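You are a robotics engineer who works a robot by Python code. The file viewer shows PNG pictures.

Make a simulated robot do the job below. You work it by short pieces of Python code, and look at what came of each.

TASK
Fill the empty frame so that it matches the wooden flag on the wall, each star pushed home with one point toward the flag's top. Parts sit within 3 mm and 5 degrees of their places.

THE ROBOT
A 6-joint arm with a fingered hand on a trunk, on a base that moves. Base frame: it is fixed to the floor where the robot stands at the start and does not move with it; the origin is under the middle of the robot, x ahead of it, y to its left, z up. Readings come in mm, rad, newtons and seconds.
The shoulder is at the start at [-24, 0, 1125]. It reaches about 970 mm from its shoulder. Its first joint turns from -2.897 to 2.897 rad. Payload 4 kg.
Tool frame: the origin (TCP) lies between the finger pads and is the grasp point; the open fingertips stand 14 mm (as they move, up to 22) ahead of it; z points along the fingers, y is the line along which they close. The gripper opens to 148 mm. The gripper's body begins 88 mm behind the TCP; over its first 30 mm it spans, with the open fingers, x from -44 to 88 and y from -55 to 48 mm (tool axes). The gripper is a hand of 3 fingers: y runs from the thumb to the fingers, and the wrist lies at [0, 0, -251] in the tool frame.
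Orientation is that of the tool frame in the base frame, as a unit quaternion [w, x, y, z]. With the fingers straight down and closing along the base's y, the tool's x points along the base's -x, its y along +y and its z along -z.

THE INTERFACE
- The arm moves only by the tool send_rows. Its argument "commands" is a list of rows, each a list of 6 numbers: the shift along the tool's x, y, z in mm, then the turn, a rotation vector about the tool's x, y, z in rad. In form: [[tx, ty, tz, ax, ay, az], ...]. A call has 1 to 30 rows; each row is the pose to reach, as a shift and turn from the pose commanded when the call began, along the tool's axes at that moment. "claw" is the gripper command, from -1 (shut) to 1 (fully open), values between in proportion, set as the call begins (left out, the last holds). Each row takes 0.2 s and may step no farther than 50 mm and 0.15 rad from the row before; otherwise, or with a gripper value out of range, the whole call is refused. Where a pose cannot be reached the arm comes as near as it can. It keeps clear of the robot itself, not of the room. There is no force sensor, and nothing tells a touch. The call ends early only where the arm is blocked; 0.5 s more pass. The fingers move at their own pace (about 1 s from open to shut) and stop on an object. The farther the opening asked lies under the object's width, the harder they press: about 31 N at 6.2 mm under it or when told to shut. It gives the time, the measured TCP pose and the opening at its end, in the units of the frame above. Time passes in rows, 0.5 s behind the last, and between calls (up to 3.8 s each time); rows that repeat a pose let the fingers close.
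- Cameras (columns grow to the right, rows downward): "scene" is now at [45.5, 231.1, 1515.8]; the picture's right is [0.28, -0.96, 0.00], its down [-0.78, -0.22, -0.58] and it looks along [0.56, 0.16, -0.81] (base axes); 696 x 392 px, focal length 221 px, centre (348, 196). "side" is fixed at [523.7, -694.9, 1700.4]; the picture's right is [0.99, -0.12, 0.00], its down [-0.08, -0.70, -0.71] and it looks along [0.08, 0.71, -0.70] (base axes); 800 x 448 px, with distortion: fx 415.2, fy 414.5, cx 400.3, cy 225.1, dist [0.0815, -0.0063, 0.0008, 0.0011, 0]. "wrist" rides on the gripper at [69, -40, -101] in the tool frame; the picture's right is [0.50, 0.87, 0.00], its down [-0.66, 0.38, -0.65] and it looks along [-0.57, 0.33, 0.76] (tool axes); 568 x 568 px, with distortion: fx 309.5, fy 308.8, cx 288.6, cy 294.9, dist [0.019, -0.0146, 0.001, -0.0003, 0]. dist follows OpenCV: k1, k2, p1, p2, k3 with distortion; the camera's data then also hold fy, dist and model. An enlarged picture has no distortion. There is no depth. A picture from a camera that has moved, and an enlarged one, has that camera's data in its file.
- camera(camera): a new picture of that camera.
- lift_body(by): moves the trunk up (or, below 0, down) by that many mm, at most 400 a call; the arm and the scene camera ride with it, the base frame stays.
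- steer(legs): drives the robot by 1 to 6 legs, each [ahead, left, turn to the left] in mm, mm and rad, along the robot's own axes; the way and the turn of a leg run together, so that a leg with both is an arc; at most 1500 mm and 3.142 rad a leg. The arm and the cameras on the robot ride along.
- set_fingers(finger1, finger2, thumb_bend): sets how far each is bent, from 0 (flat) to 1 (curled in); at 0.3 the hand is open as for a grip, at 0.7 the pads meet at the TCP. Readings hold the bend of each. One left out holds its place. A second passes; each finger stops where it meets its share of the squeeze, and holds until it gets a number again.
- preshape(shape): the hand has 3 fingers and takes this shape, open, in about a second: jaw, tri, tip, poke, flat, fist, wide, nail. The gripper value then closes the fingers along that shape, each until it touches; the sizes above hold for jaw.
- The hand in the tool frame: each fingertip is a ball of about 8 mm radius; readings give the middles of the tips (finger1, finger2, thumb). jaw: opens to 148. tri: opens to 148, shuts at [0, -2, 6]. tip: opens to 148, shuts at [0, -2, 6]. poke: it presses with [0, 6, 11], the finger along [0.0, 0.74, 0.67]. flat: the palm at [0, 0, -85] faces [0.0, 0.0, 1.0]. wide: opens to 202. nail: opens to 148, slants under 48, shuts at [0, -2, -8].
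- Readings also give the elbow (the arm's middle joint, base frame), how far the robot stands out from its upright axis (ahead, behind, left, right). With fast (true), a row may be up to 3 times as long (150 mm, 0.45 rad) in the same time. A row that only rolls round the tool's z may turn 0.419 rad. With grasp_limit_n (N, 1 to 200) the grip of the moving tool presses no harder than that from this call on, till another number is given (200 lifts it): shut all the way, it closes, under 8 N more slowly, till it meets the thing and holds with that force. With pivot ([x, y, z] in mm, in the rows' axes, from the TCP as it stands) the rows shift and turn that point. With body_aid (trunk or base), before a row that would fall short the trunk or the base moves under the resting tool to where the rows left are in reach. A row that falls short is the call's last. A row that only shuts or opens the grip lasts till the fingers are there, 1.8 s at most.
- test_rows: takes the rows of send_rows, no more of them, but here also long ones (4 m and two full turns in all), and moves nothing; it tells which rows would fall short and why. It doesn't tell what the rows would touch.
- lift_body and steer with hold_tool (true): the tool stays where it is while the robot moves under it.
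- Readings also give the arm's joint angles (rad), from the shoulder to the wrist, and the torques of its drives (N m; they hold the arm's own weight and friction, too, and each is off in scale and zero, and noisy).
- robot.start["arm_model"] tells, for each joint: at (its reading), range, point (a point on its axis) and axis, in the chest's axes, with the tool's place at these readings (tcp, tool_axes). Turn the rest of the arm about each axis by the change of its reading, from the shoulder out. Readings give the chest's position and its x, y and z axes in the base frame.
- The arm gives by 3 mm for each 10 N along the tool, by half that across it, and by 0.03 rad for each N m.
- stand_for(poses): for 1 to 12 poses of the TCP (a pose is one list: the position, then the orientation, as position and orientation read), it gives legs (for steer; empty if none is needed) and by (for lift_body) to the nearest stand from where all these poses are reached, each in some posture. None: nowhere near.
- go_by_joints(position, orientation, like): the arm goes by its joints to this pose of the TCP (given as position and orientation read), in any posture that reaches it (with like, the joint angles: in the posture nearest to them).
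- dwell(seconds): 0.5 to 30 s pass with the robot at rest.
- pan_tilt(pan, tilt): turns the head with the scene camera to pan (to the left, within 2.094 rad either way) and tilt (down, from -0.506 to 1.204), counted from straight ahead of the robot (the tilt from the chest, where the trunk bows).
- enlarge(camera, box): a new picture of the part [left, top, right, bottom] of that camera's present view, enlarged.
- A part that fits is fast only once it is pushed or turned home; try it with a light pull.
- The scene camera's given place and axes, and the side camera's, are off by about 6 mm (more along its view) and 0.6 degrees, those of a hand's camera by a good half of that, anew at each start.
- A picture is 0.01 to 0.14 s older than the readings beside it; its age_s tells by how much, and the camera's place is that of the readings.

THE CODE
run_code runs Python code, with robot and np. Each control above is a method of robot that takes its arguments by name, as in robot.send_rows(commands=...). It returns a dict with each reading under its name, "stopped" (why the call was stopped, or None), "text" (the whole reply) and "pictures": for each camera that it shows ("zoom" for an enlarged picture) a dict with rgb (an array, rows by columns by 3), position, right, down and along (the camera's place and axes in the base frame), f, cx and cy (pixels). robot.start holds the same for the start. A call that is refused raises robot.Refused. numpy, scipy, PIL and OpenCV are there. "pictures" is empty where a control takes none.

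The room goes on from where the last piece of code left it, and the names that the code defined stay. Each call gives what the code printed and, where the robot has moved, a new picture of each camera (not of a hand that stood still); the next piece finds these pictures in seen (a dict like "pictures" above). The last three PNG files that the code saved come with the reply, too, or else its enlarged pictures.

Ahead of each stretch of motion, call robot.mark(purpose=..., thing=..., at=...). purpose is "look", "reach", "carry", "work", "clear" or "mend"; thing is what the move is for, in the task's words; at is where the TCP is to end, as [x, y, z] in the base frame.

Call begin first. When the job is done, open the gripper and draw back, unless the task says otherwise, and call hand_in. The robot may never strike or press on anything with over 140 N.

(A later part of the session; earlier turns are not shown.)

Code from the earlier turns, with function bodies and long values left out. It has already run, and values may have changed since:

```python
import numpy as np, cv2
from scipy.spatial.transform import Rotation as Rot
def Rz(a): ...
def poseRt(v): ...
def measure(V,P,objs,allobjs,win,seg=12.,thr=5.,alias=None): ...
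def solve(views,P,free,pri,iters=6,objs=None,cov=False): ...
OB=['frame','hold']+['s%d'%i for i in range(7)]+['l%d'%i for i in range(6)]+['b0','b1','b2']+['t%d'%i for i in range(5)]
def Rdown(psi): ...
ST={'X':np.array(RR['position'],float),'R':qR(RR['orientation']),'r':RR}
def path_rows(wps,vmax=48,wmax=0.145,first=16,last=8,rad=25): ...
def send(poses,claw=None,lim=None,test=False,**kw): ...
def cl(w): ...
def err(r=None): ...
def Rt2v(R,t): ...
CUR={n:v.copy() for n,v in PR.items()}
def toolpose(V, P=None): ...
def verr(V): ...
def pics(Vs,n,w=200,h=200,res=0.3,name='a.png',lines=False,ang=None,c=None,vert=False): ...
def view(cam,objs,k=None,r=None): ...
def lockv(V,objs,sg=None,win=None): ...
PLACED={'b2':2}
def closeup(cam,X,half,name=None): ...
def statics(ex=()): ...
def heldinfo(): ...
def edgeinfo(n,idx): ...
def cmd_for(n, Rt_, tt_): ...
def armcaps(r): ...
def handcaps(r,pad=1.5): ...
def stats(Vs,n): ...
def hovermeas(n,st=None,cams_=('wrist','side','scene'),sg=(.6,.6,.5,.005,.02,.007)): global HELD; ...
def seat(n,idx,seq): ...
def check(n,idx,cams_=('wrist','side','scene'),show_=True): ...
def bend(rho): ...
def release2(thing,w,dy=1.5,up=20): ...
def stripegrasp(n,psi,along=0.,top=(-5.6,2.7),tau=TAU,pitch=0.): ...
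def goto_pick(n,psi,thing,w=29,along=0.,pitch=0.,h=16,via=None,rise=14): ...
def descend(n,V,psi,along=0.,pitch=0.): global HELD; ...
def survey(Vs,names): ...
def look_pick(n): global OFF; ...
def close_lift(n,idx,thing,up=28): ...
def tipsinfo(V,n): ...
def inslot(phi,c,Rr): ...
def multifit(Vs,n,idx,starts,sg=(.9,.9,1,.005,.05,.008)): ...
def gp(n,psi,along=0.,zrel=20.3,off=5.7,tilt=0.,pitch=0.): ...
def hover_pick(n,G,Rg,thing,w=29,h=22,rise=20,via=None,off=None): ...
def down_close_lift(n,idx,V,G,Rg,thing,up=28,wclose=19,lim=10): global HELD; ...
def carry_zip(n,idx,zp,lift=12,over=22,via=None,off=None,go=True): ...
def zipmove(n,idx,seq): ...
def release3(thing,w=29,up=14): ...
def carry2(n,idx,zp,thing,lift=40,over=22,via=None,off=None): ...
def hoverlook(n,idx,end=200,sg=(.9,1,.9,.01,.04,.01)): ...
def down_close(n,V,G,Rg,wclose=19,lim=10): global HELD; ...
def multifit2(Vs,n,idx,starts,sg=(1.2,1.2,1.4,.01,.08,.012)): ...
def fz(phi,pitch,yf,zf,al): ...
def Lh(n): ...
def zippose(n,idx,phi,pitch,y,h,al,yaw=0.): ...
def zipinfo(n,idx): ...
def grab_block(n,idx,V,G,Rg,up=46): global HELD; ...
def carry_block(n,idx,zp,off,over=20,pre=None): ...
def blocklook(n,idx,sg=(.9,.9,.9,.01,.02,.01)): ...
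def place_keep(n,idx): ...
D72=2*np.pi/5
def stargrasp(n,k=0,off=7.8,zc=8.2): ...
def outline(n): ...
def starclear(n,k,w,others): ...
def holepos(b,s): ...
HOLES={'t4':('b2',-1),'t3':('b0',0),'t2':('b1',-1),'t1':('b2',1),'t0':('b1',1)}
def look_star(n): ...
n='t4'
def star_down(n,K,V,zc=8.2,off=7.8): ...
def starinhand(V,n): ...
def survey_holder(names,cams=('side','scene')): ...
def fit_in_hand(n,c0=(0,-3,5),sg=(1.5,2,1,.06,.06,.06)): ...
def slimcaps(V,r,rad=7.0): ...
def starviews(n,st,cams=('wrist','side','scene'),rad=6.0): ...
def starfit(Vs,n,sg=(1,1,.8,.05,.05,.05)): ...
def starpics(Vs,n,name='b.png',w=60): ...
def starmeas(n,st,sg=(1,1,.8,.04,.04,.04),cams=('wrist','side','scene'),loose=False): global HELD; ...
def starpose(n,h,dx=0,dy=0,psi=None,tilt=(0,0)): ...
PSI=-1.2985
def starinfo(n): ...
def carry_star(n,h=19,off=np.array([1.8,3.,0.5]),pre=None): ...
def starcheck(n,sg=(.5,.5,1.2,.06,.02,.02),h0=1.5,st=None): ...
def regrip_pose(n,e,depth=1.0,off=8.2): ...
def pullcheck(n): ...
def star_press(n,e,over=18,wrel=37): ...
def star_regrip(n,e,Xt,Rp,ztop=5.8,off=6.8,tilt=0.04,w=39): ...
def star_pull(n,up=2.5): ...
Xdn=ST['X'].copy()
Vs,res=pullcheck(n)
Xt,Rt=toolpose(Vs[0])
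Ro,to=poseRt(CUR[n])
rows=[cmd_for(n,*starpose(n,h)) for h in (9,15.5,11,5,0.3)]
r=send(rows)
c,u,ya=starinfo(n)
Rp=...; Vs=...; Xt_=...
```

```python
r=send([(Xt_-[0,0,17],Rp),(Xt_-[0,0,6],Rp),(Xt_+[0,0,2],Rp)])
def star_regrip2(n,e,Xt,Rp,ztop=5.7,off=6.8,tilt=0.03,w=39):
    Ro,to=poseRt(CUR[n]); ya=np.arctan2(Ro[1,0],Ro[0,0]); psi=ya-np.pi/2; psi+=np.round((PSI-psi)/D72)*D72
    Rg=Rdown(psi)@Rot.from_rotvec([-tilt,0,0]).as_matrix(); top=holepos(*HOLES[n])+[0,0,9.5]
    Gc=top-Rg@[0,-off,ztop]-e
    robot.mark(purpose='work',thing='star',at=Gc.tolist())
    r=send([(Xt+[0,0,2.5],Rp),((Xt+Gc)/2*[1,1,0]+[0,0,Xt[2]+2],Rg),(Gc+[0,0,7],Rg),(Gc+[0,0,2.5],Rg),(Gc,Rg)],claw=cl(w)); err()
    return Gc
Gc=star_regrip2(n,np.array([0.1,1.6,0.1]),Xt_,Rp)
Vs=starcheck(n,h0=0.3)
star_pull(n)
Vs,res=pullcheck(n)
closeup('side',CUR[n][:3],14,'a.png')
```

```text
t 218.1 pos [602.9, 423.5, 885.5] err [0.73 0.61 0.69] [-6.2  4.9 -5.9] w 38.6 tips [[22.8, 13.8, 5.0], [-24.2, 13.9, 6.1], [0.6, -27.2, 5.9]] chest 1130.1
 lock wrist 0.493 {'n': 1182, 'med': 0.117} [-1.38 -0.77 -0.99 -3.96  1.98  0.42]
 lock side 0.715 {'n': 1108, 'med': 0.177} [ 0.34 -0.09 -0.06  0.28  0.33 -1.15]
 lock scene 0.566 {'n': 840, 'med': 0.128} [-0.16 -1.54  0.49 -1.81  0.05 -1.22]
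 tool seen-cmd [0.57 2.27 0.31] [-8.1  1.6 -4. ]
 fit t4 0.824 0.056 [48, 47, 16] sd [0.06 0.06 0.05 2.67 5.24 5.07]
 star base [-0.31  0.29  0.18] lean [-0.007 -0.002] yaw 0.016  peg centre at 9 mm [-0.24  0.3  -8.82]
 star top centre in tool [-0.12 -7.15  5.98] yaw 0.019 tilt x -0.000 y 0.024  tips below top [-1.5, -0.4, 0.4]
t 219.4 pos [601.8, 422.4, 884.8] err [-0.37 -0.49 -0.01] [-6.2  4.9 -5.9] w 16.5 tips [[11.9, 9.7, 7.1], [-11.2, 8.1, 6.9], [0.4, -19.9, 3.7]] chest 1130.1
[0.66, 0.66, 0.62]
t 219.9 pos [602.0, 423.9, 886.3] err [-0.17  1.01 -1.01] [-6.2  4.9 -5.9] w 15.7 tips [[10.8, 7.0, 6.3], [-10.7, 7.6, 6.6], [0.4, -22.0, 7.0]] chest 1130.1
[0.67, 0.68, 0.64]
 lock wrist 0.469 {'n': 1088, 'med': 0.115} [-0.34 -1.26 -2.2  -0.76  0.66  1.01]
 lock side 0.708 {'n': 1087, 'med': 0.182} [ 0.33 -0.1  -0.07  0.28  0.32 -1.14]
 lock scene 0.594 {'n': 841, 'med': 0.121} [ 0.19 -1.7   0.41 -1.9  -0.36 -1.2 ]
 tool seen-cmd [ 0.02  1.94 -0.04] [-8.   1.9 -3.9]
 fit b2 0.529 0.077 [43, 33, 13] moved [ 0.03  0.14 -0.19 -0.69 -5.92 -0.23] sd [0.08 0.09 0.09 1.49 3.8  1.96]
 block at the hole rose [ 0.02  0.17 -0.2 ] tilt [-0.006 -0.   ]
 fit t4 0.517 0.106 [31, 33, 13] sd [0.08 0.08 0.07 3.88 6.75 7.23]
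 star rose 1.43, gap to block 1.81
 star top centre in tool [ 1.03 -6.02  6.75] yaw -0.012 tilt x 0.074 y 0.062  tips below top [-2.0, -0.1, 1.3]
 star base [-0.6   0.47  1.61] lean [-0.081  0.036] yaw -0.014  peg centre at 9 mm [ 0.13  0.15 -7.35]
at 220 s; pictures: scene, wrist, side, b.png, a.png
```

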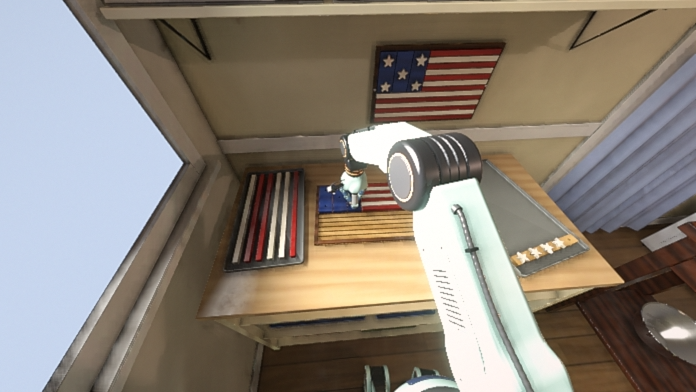

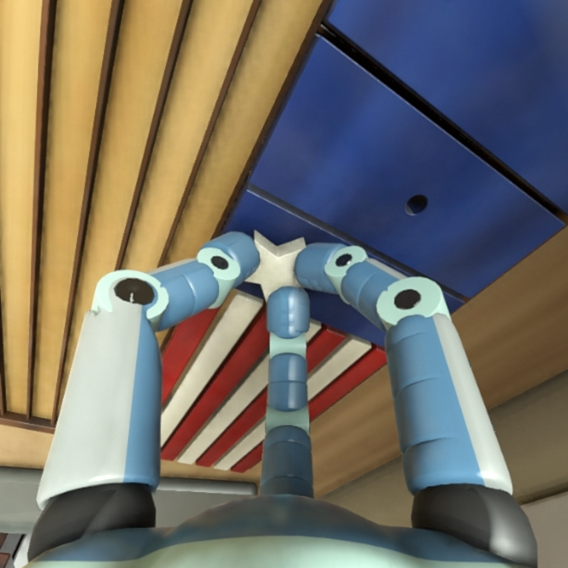

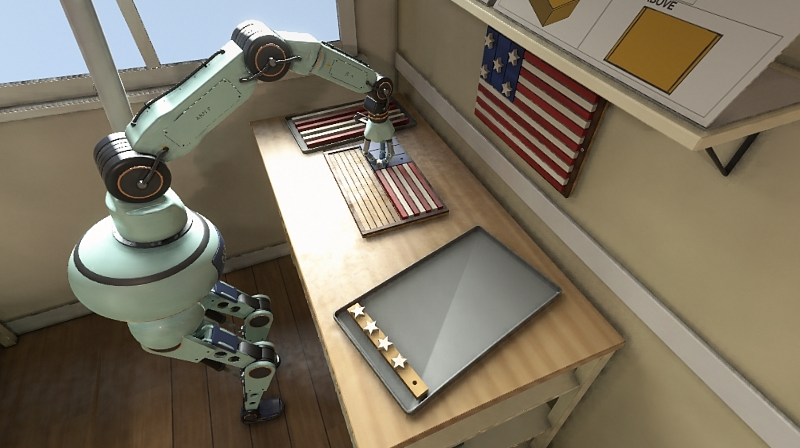

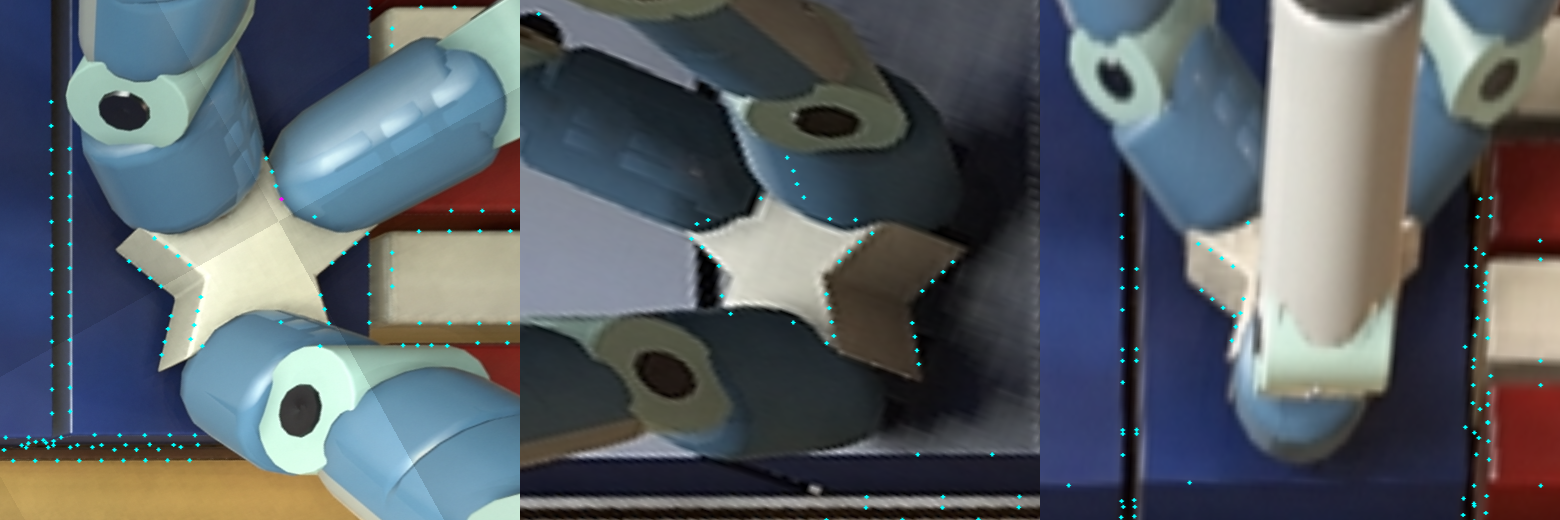

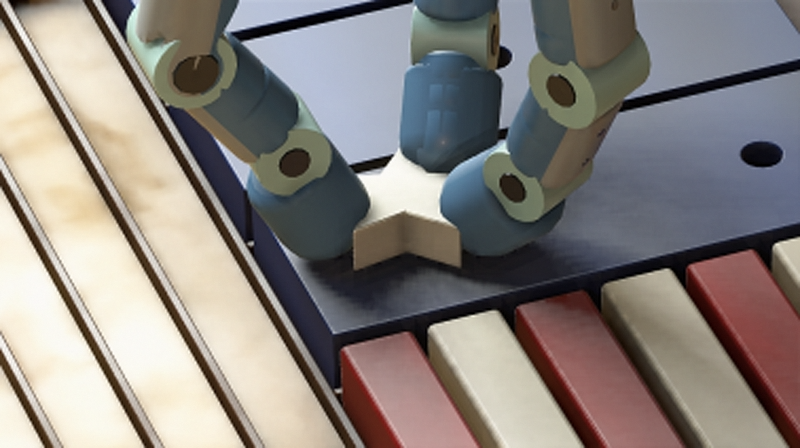

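```python
CUR[n]=res[n].copy(); Xt,Rt=toolpose(Vs[0]); Ro,to=poseRt(CUR[n]); HELD=(Rt.T@Ro,Rt.T@(to-Xt))
def star_home(n,seq,wrel=39,up=16):
    rows=[cmd_for(n,*starpose(n,h)) for h in seq]
    robot.mark(purpose='work',thing='star',at=rows[-1][0].tolist())
    r=send(rows); err(); print(r['joint torques'])
def star_release(n,back,wrel=40,up=17):
    X0=ST['X']+[0,0,back]; R0=ST['R'].copy()
    robot.mark(purpose='clear',thing='star',at=(X0+[0,0,up]).tolist())
    r=send([(X0-[0,0,back*0.4],R0),(X0+[0,0,0.5],R0),(X0+[0,0,6],R0),(X0+[0,0,up],R0)],claw=cl(wrel)); err()
star_home(n,(0,-3.5)); star_release(n,3.5)
Vs=starcheck(n,h0=0.3); closeup('side',CUR[n][:3],14,'a.png')
```

```text
t 220.8 pos [602.5, 420.8, 884.9] err [ 0.81 -0.03  2.73] [ 0.4  3.2 -5.7] w 16.2 tips [[11.3, 5.6, 6.1], [-8.7, 5.9, 5.6], [-0.4, -23.0, 5.3]] chest 1130.1
[-1.29, -15.51, -0.04, -4.52, -0.11, 0.15, 0.08]
t 222.0 pos [600.1, 420.8, 902.6] err [-1.59 -0.03 -0.07] [ 0.8  0.4 -5.8] w 40.6 tips [[23.5, 14.0, 5.6], [-23.9, 14.3, 5.6], [-0.4, -28.0, 5.9]] chest 1130.1
 lock wrist 0.453 {'n': 1070, 'med': 0.127} [-0.42 -2.04 -1.66 -1.36  0.04 -0.05]
 lock side 0.72 {'n': 1141, 'med': 0.188} [ 0.32 -0.08 -0.1   0.27  0.36 -1.08]
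 lock scene 0.614 {'n': 988, 'med': 0.129} [ 0.23 -1.75  0.14 -1.99 -0.44 -1.18]
 tool seen-cmd [-0.18  2.4   0.23] [-1.5 -2.9 -3. ]
 fit t4 0.791 0.07 [50, 50, 26] sd [0.06 0.05 0.06 2.5  5.46 5.41]
 star base [-0.55 -0.67  0.15] lean [-0.004 -0.006] yaw -0.002  peg centre at 9 mm [-0.51 -0.62 -8.85]
 star top centre in tool [-0.24 -7.9  23.54] yaw -0.015 tilt x 0.083 y 0.062  tips below top [-21.2, -17.3, -16.3]
at 222 s; pictures: scene, wrist, side, b.png, a.png
```

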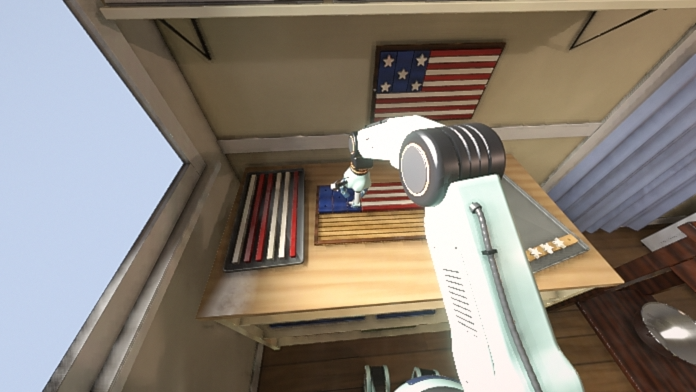

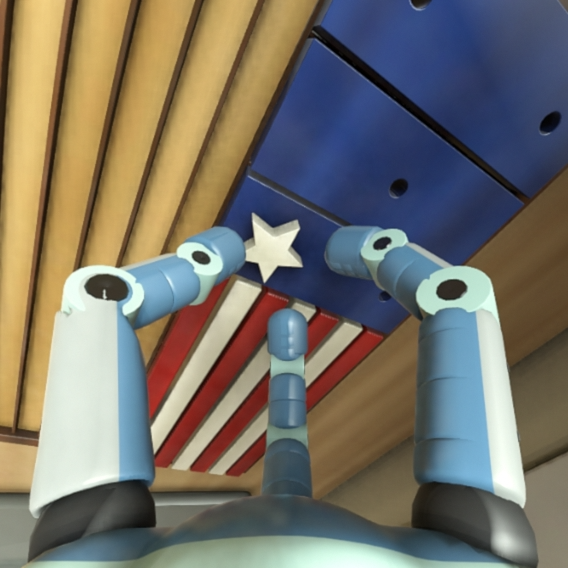

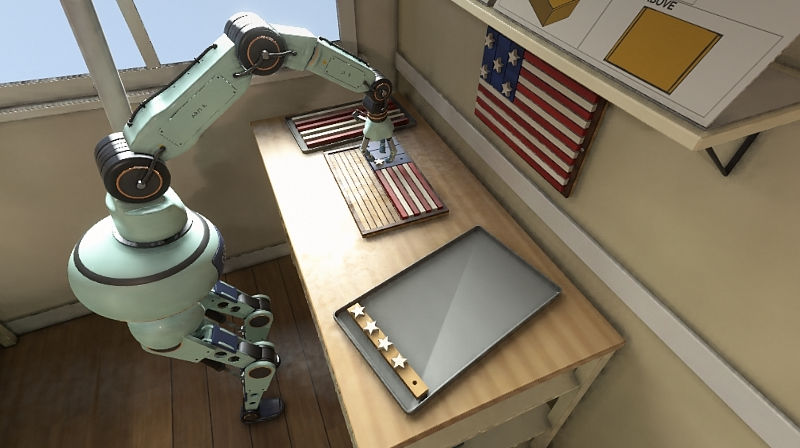

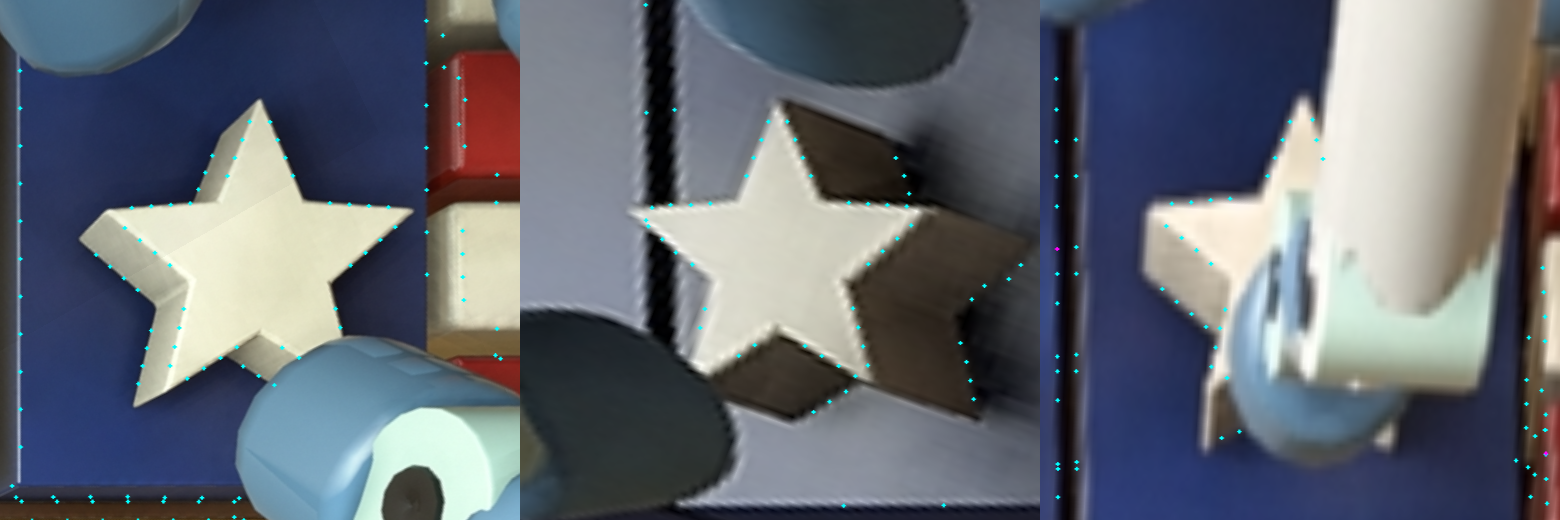

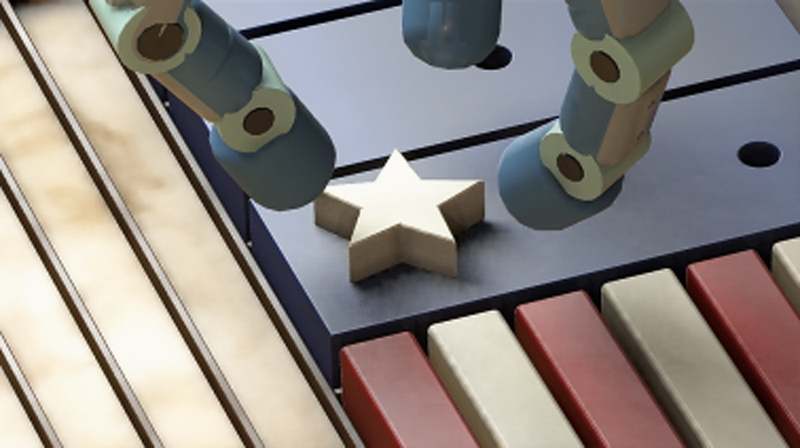

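```python
def star_done(n):
    Ro,to=poseRt(CUR[n]); CUR[n]=Rt2v(Rz(np.arctan2(Ro[1,0],Ro[0,0])),to); PLACED[n]=HOLES[n]
star_done('t4')
def stargrasp2(n,k=0,ztop=5.7,off=6.8,tilt=0.02,pitch=-0.02):
    v=CUR[n]; psi=v[3]-np.pi/2+k*D72; Rg=Rdown(psi)@Rot.from_rotvec([0,pitch,0]).as_matrix()@Rot.from_rotvec([-tilt,0,0]).as_matrix()
    return np.array([v[0],v[1],v[2]+CUR['std'][2]])-Rg@[0,-off,ztop],Rg
def look_star(n):
    st=[m for m in statics([n]) if (m=='hold' or m[0]=='t') and m not in PLACED]; V=view('wrist',st+[n]); lockv(V,st+[n],sg=[1.8,1.8,1.2,.003,.003,.003],win=5)
    mu=CUR[n].copy(); pri={n:(mu,[.6,.6,.05,.02]),V['key']:(np.zeros(6),[1.5,1.5,1.2,.003,.003,.003])}
    for it in range(2):
        measure(V,CUR,st+[n],OB,0.5); inf=solve([V],CUR,[n,V['key']],pri,4,objs=st+[n])
    print(' star',inf,len(V['M'].get(n,[])),'moved',((CUR[n]-mu)*[1,1,1,1e3]).round(2)); V['verr']=verr(V); return V
def star_down2(n,K,V,**kw):
    G,Rg=stargrasp2(n,K,**kw); e,a=V['verr']; Gc=G-e; Rc=Rot.from_rotvec(-0.6*a).as_matrix()@Rg
    send(path_rows([(Gc+[0,0,8],Rc),(Gc,None)],first=11,last=4,rad=3)); err()
n='t3'; K=0; print(CUR[n],CUR['hold'])
if hover_pick(n,*stargrasp2(n,K),'star',w=39,rise=10,h=17,off=np.array([0.3,0.5,0.8])):
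    V=look_star(n); starinhand(V,n); pics([V],n,130,130,0.16,'b.png',ang=0.549)
```

```text
[ 582.094 -277.205  860.447    0.185] [ 554.84  -232.631    0.546   30.172  260.436   14.835]
18 every row is in reach 662 lowest [894, 897, 898, 898, 898, 899, 899, 899, 899, 900, 900, 900, 901, 901, 901, 892, 883, 877]
t 226.0 pos [586.5, -275.5, 891.2] err [-1.84  0.86 -0.55] [-0.4  0.5  1.5] w 39.7 tips [[23.5, 14.0, 5.6], [-23.9, 14.3, 5.6], [0.0, -26.7, 5.4]] chest 1130.1
 lock wrist 0.745 {'n': 154, 'med': 0.055} [-0.72  1.59  0.44  3.5   3.23 -1.7 ]
 star {'n': 153, 'med': 0.068} 45 moved [-0.16  0.1  -0.   -4.69]
 tool seen-cmd [0.6  0.01 0.61] [0.3 1.7 5. ]
 star top centre in tool [ 1.02 -7.44 22.5 ] yaw -0.010 tilt x -0.019 y 0.018  tips below top [-16.9, -17.8, -16.8]
at 226 s; pictures: scene, wrist, side, b.png
```

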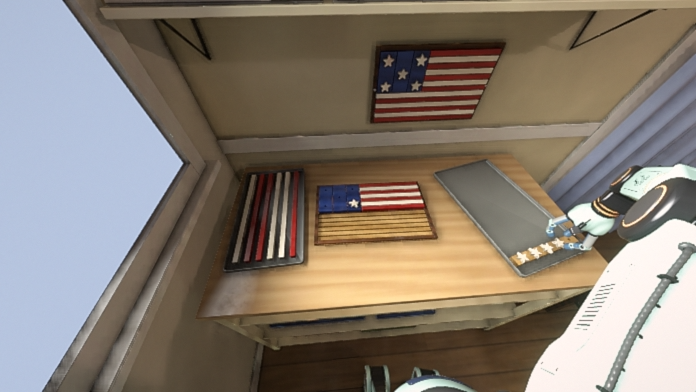

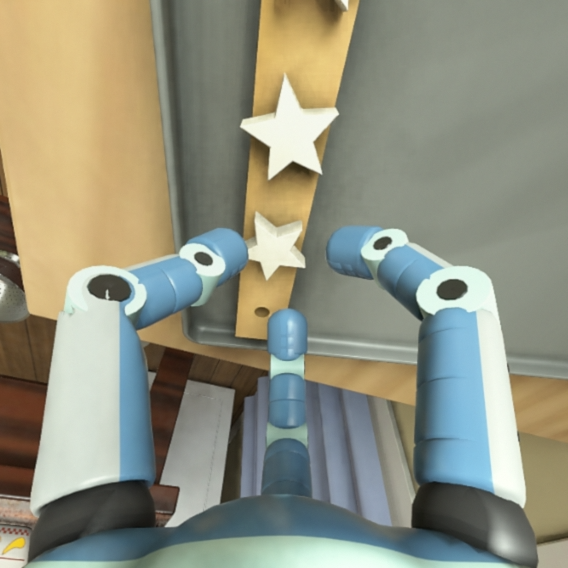

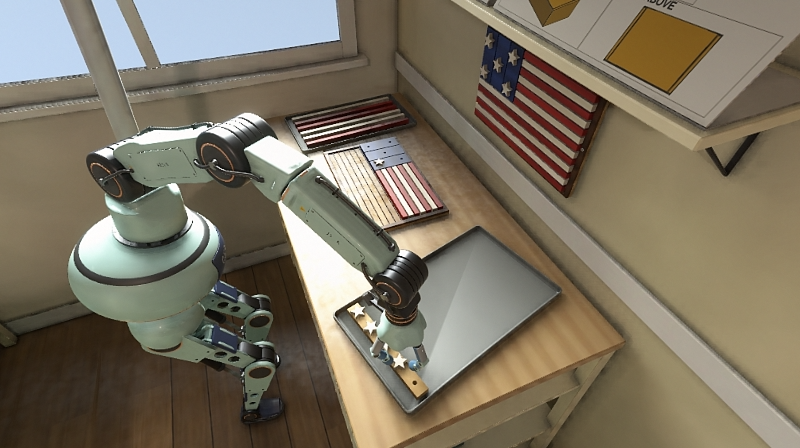

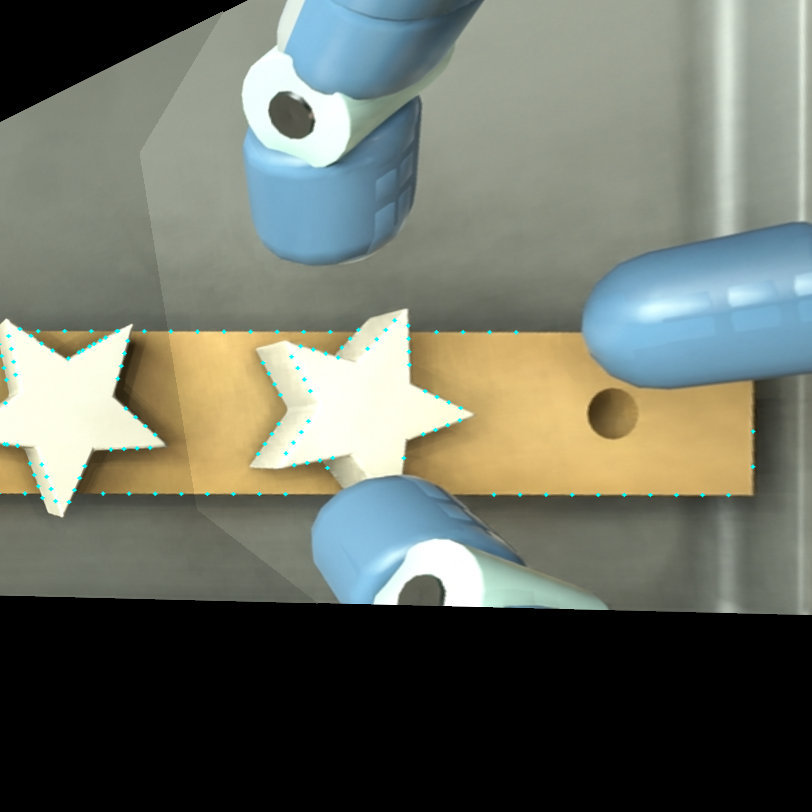

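```python
def star_pick(n,K,V,ztop=5.6):
    global HELD
    star_down2(n,K,V,ztop=ztop); V=look_star(n); starinhand(V,n)
    Xt,Rt=toolpose(V); G,Rg=stargrasp2(n,K,ztop=ztop); d=G-Xt
    if abs(d[2])>0.45 or np.linalg.norm(d[:2])>1.3:
        print(' correct',d.round(2)); send([(ST['X']+d,ST['R'])]); err(); Xt=Xt+d
    r=robot.set_fingers(finger1=0.725,finger2=0.725,thumb_bend=0.635); ST['r']=r; err(); print(r['bend'])
    tp=np.array(r['fingertips']); ok=abs(tp[0,0])<16 and abs(tp[1,0])<16 and -25<tp[2,1]<-18
    # star in the tool, with a point along the tool's y
    v=CUR[n]; CUR[n]=Rt2v(Rz(v[3]+K*D72),v[:3]); Ro,to=poseRt(CUR[n]); HELD=(Rt.T@Ro,Rt.T@(to-Xt)+[0,0.6,0.3])
    if not ok: print('check the grip'); return None
    robot.mark(purpose='carry',thing='star',at=(holepos(*HOLES[n])+[0,0,15]).tolist())
    X0=ST['X'].copy(); R0=ST['R'].copy()
    r=send([(X0+[0,0,4],R0),(X0+[0,0,11],R0),(X0+[0,0,19],R0),(X0+[0,0,28],R0)]); err(); print(r['bend'])
    st=[m for m in ['hold','t0','t1','t2','t3'] if m not in PLACED and m!=n]
    return starmeas(n,st,sg=(1.5,1.5,1,.07,.07,.07),loose=True)
Vs=star_pick(n,K,V)
closeup('side',CUR[n][:3],16,'a.png')
```

```text
t 227.0 pos [586.6, -276.2, 875.4] err [-1.29 -0.39  0.56] [-0.1  1.5  0.7] w 39.7 tips [[23.5, 14.0, 5.6], [-23.9, 14.3, 5.6], [0.0, -26.7, 5.4]] chest 1130.1
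 lock wrist 0.752 {'n': 159, 'med': 0.061} [-0.81  1.52 -0.18  3.21  4.39 -1.45]
 star {'n': 159, 'med': 0.061} 48 moved [ 0.01 -0.01 -0.   -0.16]
 tool seen-cmd [ 0.49 -0.4   1.5 ] [0.1 1.5 3.8]
 star top centre in tool [ 0.39 -6.62  6.49] yaw -0.001 tilt x -0.020 y 0.019  tips below top [-0.8, -1.8, -0.7]
 correct [ 0.12  0.4  -0.89]
t 227.4 pos [586.7, -276.2, 875.5] err [-1.31 -0.79  1.56] [-0.1  1.5  0.7] w 39.7 tips [[23.5, 14.0, 5.6], [-23.9, 14.3, 5.6], [0.0, -26.7, 5.4]] chest 1130.1
t 228.7 pos [586.8, -275.9, 875.7] err [-1.21 -0.49  1.76] [-2.9  1.2  0.7] w 18.0 tips [[13.4, 8.7, 7.1], [-13.3, 9.1, 6.9], [1.1, -20.5, 6.0]] chest 1130.1
[0.65, 0.65, 0.63]
t 230.0 pos [586.3, -274.0, 902.8] err [-1.71  1.41  0.86] [-2.9  1.2  0.7] w 16.3 tips [[13.6, 7.1, 7.7], [-11.3, 6.6, 6.7], [-0.3, -21.0, 6.5]] chest 1130.1
[0.65, 0.67, 0.64]
 lock wrist 0.784 {'n': 110, 'med': 0.032} [-0.65  0.51  0.19  2.97  0.7   0.02]
 lock side 0.604 {'n': 155, 'med': 0.102} [ 0.41  0.09 -0.16 -0.06 -0.07 -0.26]
 lock scene 0.703 {'n': 201, 'med': 0.106} [ 1.13 -0.16  0.64 -0.84 -0.97 -0.12]
 tool seen-cmd [-0.11 -0.34  1.43] [-0.9  3.   2. ]
 fit t3 0.543 0.078 [38, 39, 24] sd [0.07 0.07 0.06 3.17 8.02 5.56]
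 star top centre in tool [ 1.18 -4.95  5.08] yaw 0.014 tilt x -0.001 y -0.009  tips below top [2.7, 1.7, 1.3]
at 230 s; pictures: scene, wrist, side, b.png, a.png
```

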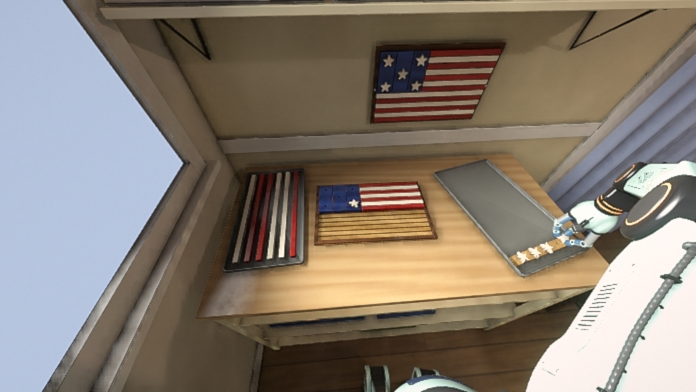

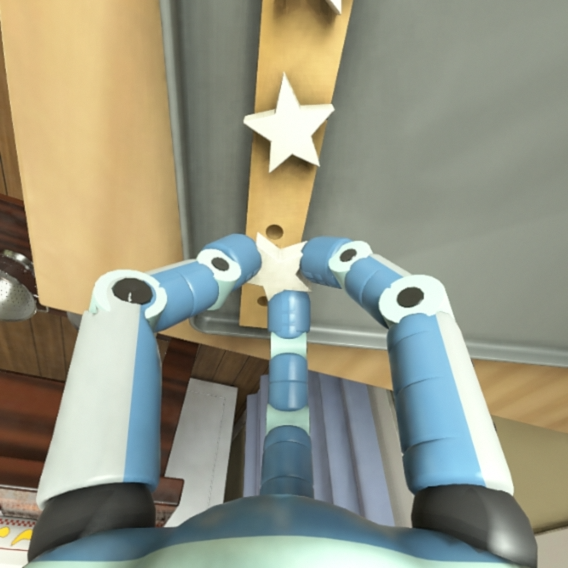

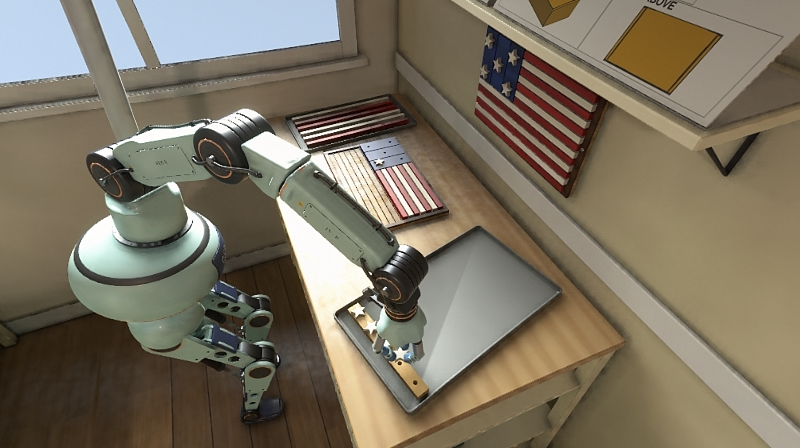

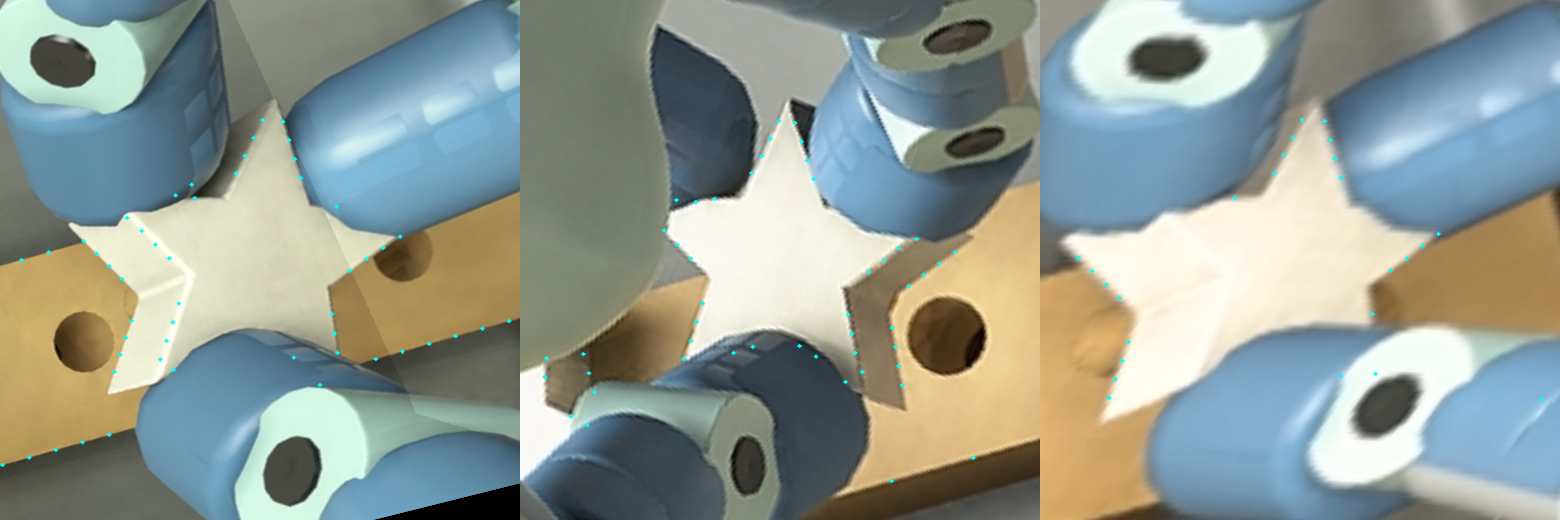

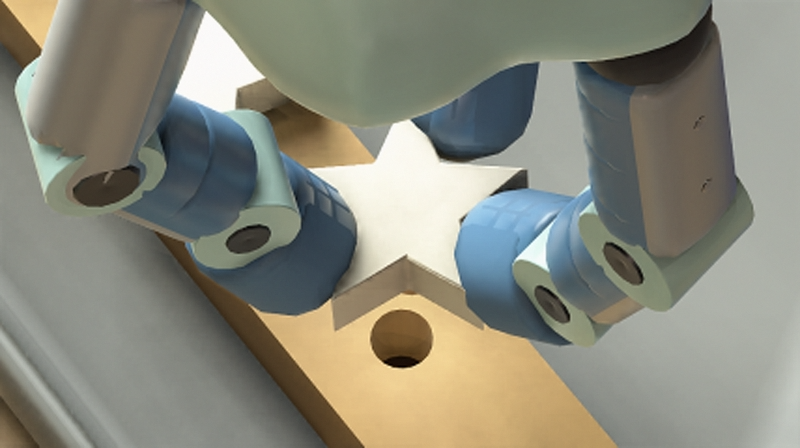

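```python
PSI=-1.2985
def stFrame(): return ['frame']+list(PLACED)
if carry_star(n,h=18.5,off=np.array([0.3,2.2,0.2])):
    Vs=starmeas(n,stFrame(),sg=(1,1,.8,.05,.05,.05)); starinfo(n)
    closeup('side',CUR[n][:3],14,'a.png')
```

```text
21 every row is in reach 692 [-116.4   61.1   50.6]
t 234.4 pos [624.2, 483.1, 902.7] err [-0.16 -0.6   0.58] [-1.  -0.3 -7.1] w 16.3 tips [[13.6, 7.1, 7.7], [-9.4, 6.9, 7.1], [-0.3, -21.0, 6.5]] chest 1130.1
 lock wrist 0.5 {'n': 884, 'med': 0.116} [-0.38 -1.19 -1.45 -1.28  4.    1.66]
 lock side 0.724 {'n': 1239, 'med': 0.17} [ 0.34 -0.1  -0.08  0.26  0.34 -1.27]
 lock scene 0.591 {'n': 727, 'med': 0.131} [-0.41 -0.63  0.8  -0.69  0.22 -1.36]
 tool seen-cmd [0.22 1.88 0.74] [-1.7 -4.3 -3.9]
 fit t3 0.556 0.075 [33, 30, 6] sd [0.09 0.08 0.07 4.13 7.07 6.94]
 star top centre in tool [ 1.21 -4.63  4.73] yaw 0.006 tilt x 0.014 y 0.024  tips below top [2.5, 2.2, 2.2]
 star base [ 0.41 -0.09 19.37] lean [-0.017  0.029] yaw -0.012  peg centre at 9 mm [ 0.56 -0.35 10.38]
at 234 s; pictures: scene, wrist, side, b.png, a.png
```

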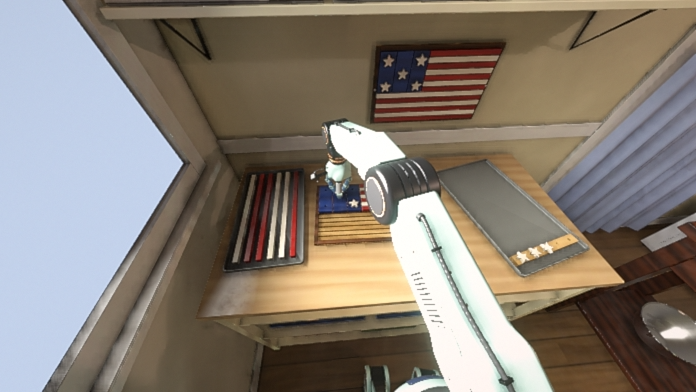

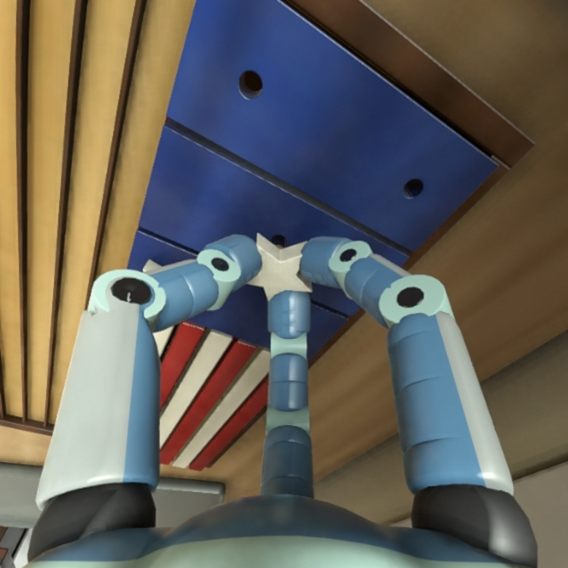

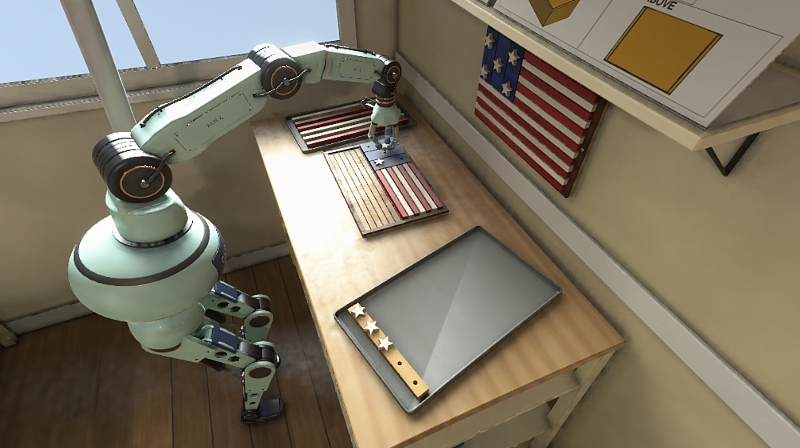

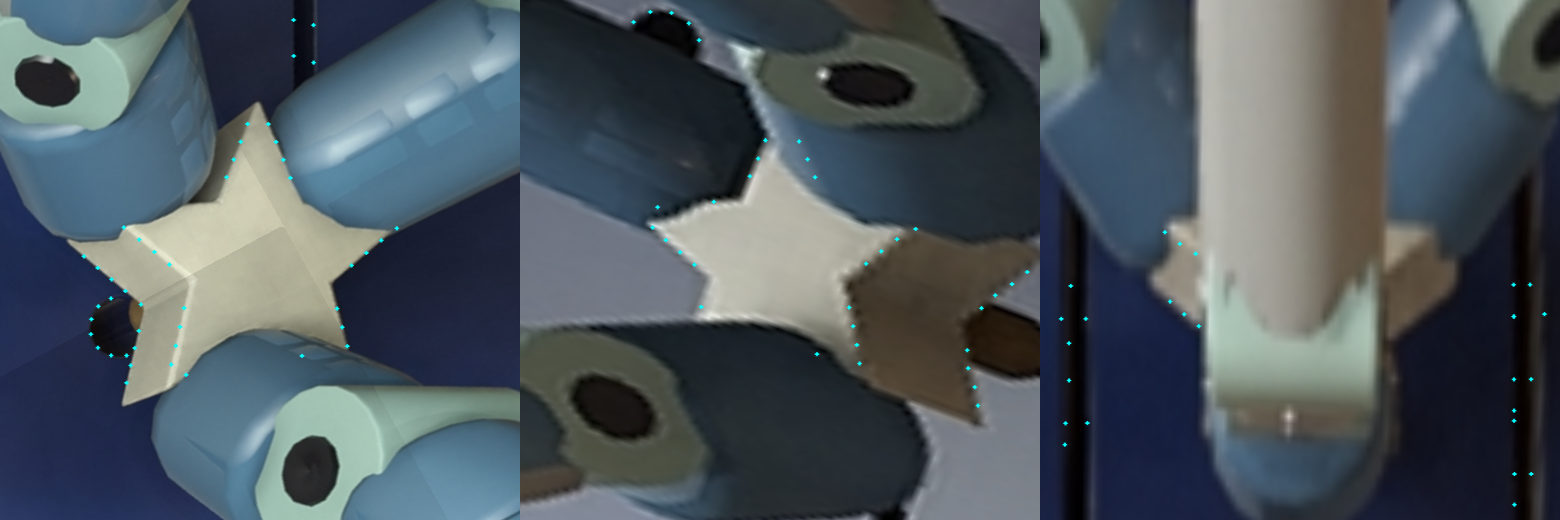

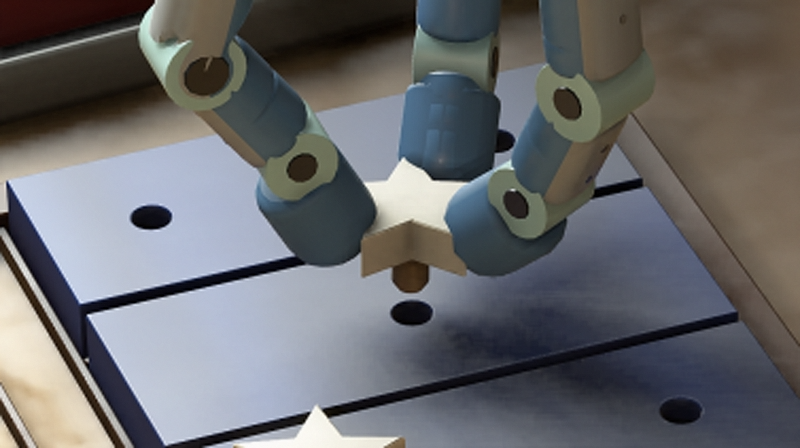

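```python
star_home(n,(14.5,9.5,4,0,-4))
Vs=starcheck(n,h0=0.3); c,u,ya=starinfo(n)
if c[2]<1.6 and abs(ya)<0.05:
    star_release(n,4.0)
    Vs=starcheck(n,h0=0.3)
closeup('side',CUR[n][:3],20,'a.png')
```

```text
t 235.9 pos [624.4, 484.3, 883.5] err [0.36 0.45 4.68] [ 2.6 -3.  -1.7] w 16.3 tips [[12.9, 6.0, 6.9], [-10.5, 5.7, 5.9], [0.4, -22.5, 5.4]] chest 1130.2
[-2.07, -14.45, 0.22, -2.73, 0.16, 0.25, 0.05]
 lock wrist 0.442 {'n': 745, 'med': 0.108} [-0.18 -2.47 -0.99 -2.5   2.39  0.19]
 lock side 0.706 {'n': 1211, 'med': 0.176} [ 0.34 -0.09 -0.1   0.27  0.34 -1.21]
 lock scene 0.599 {'n': 718, 'med': 0.139} [-0.39 -0.41  0.88 -0.41  0.27 -1.34]
 tool seen-cmd [1.15 2.25 5.34] [ 0.2 -5.3  1.7]
 fit t3 0.681 0.056 [24, 21, 11] sd [0.11 0.09 0.07 5.11 7.42 7.17]
 star base [ 0.01 -0.05  0.78] lean [-0.005 -0.021] yaw 0.008  peg centre at 9 mm [ 0.06  0.14 -8.22]
 star top centre in tool [ 1.17 -5.91  4.47] yaw 0.009 tilt x 0.021 y 0.004  tips below top [2.1, 1.6, 1.0]
 star base [ 0.01 -0.05  0.78] lean [-0.005 -0.021] yaw 0.008  peg centre at 9 mm [ 0.06  0.14 -8.22]
t 237.2 pos [623.9, 485.0, 899.1] err [-0.14  1.15 -0.72] [-0.6 -0.6  1.1] w 41.6 tips [[24.9, 15.1, 5.8], [-25.3, 14.0, 6.0], [0.5, -28.6, 5.7]] chest 1130.1
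 lock wrist 0.546 {'n': 903, 'med': 0.12} [ 1.07 -1.33 -0.76 -1.35  1.12  0.31]
 lock side 0.72 {'n': 1231, 'med': 0.173} [ 0.33 -0.1  -0.09  0.26  0.35 -1.24]
 lock scene 0.602 {'n': 745, 'med': 0.133} [-0.42 -0.66  0.71 -0.67  0.29 -1.27]
 tool seen-cmd [0.01 2.15 0.64] [-2.5 -3.   1.7]
 fit t3 0.805 0.046 [51, 48, 9] sd [0.06 0.06 0.06 2.63 5.29 5.31]
 star base [-0.04 -0.28  0.3 ] lean [-0.005 -0.002] yaw 0.000  peg centre at 9 mm [ 0.   -0.26 -8.7 ]
 star top centre in tool [ 0.79 -5.19 21.28] yaw 0.001 tilt x 0.018 y 0.021  tips below top [-16.3, -15.2, -15.1]
at 237 s; pictures: scene, wrist, side, b.png, a.png
```

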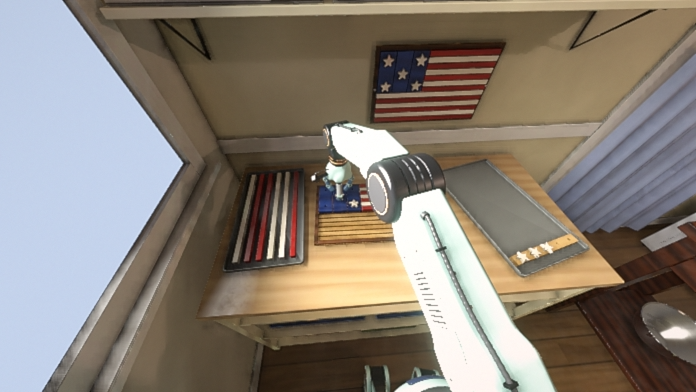

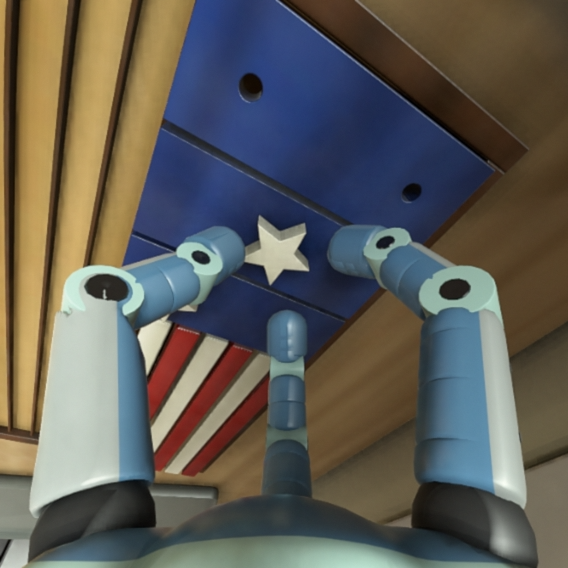

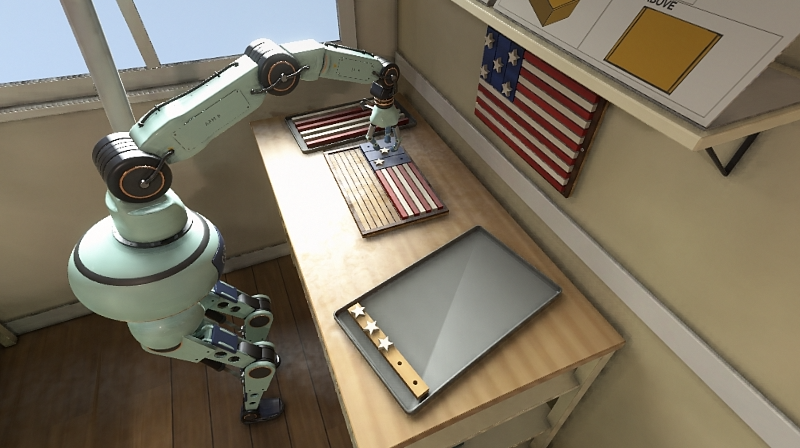

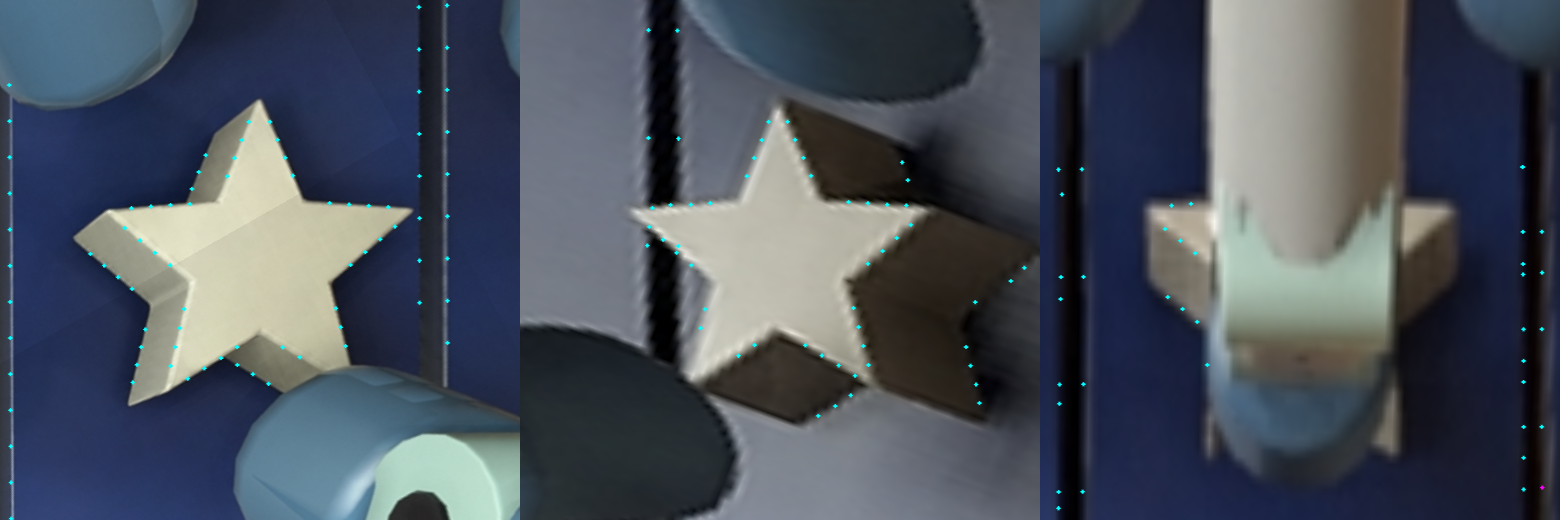

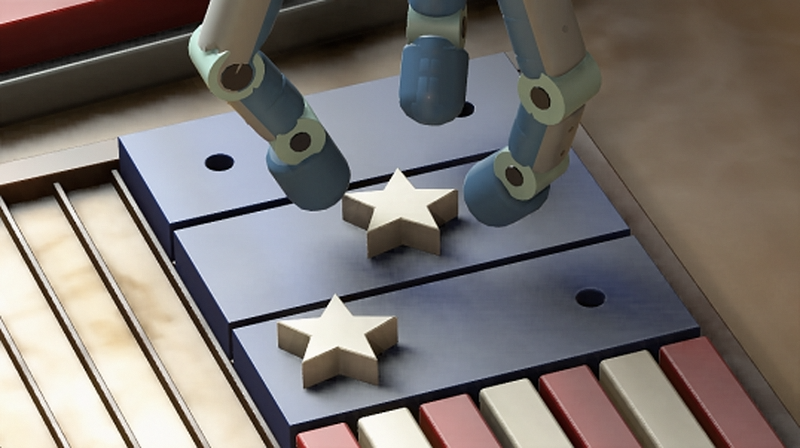

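```python
star_done('t3')
def update_holder(names):
    Vs_,out=survey_holder(names); d=np.mean([out[m][:2]-CUR[m][:2] for m in names],0)
    for m in names: CUR[m][:2]=out[m][:2]; CUR[m][3]=out[m][3]
    CUR['hold'][:2]+=d
update_holder(['t0','t1','t2'])
n='t2'; K=-1
if hover_pick(n,*stargrasp2(n,K),'star',w=39,rise=12,h=17,off=np.array([0.5,0,1.0])):
    V=look_star(n); starinhand(V,n); pics([V],n,130,130,0.16,'b.png',ang=0.549)
```

```text
lock side 0.709 {'n': 739, 'med': 0.147} [ 0.37 -0.13  0.03  0.02  0.39 -0.93]
 lock scene 0.607 {'n': 754, 'med': 0.132} [-0.44 -0.6   0.76 -0.6   0.32 -1.24]
t0 0.75 {'n': 110, 'med': 0.132} [ 0.634 -0.084  0.503  0.001]
t1 0.719 {'n': 109, 'med': 0.14} [ 0.628 -0.047  0.616 -0.001]
t2 0.732 {'n': 113, 'med': 0.142} [ 0.633 -0.027  0.78   0.   ]
18 every row is in reach 616 lowest [894, 898, 898, 898, 898, 899, 899, 899, 899, 900, 900, 900, 900, 901, 901, 892, 883, 877]
t 241.2 pos [561.6, -233.5, 892.2] err [ 0.04 -0.12  0.63] [0.3 6.  0.6] w 38.1 tips [[23.7, 14.3, 6.3], [-23.1, 13.1, 4.6], [0.3, -26.9, 6.5]] chest 1130.1
 lock wrist 0.738 {'n': 166, 'med': 0.056} [-0.43  1.12  0.47  1.9   0.78 -1.28]
 star {'n': 166, 'med': 0.062} 44 moved [ 0.15 -0.03  0.    0.52]
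 tool seen-cmd [-0.76 -0.44  1.2 ] [1.2 7.7 0.8]
 star top centre in tool [ 0.92 -5.62 22.95] yaw -0.001 tilt x -0.020 y 0.012  tips below top [-16.4, -19.0, -16.2]
at 241 s; pictures: scene, wrist, side, b.png
```

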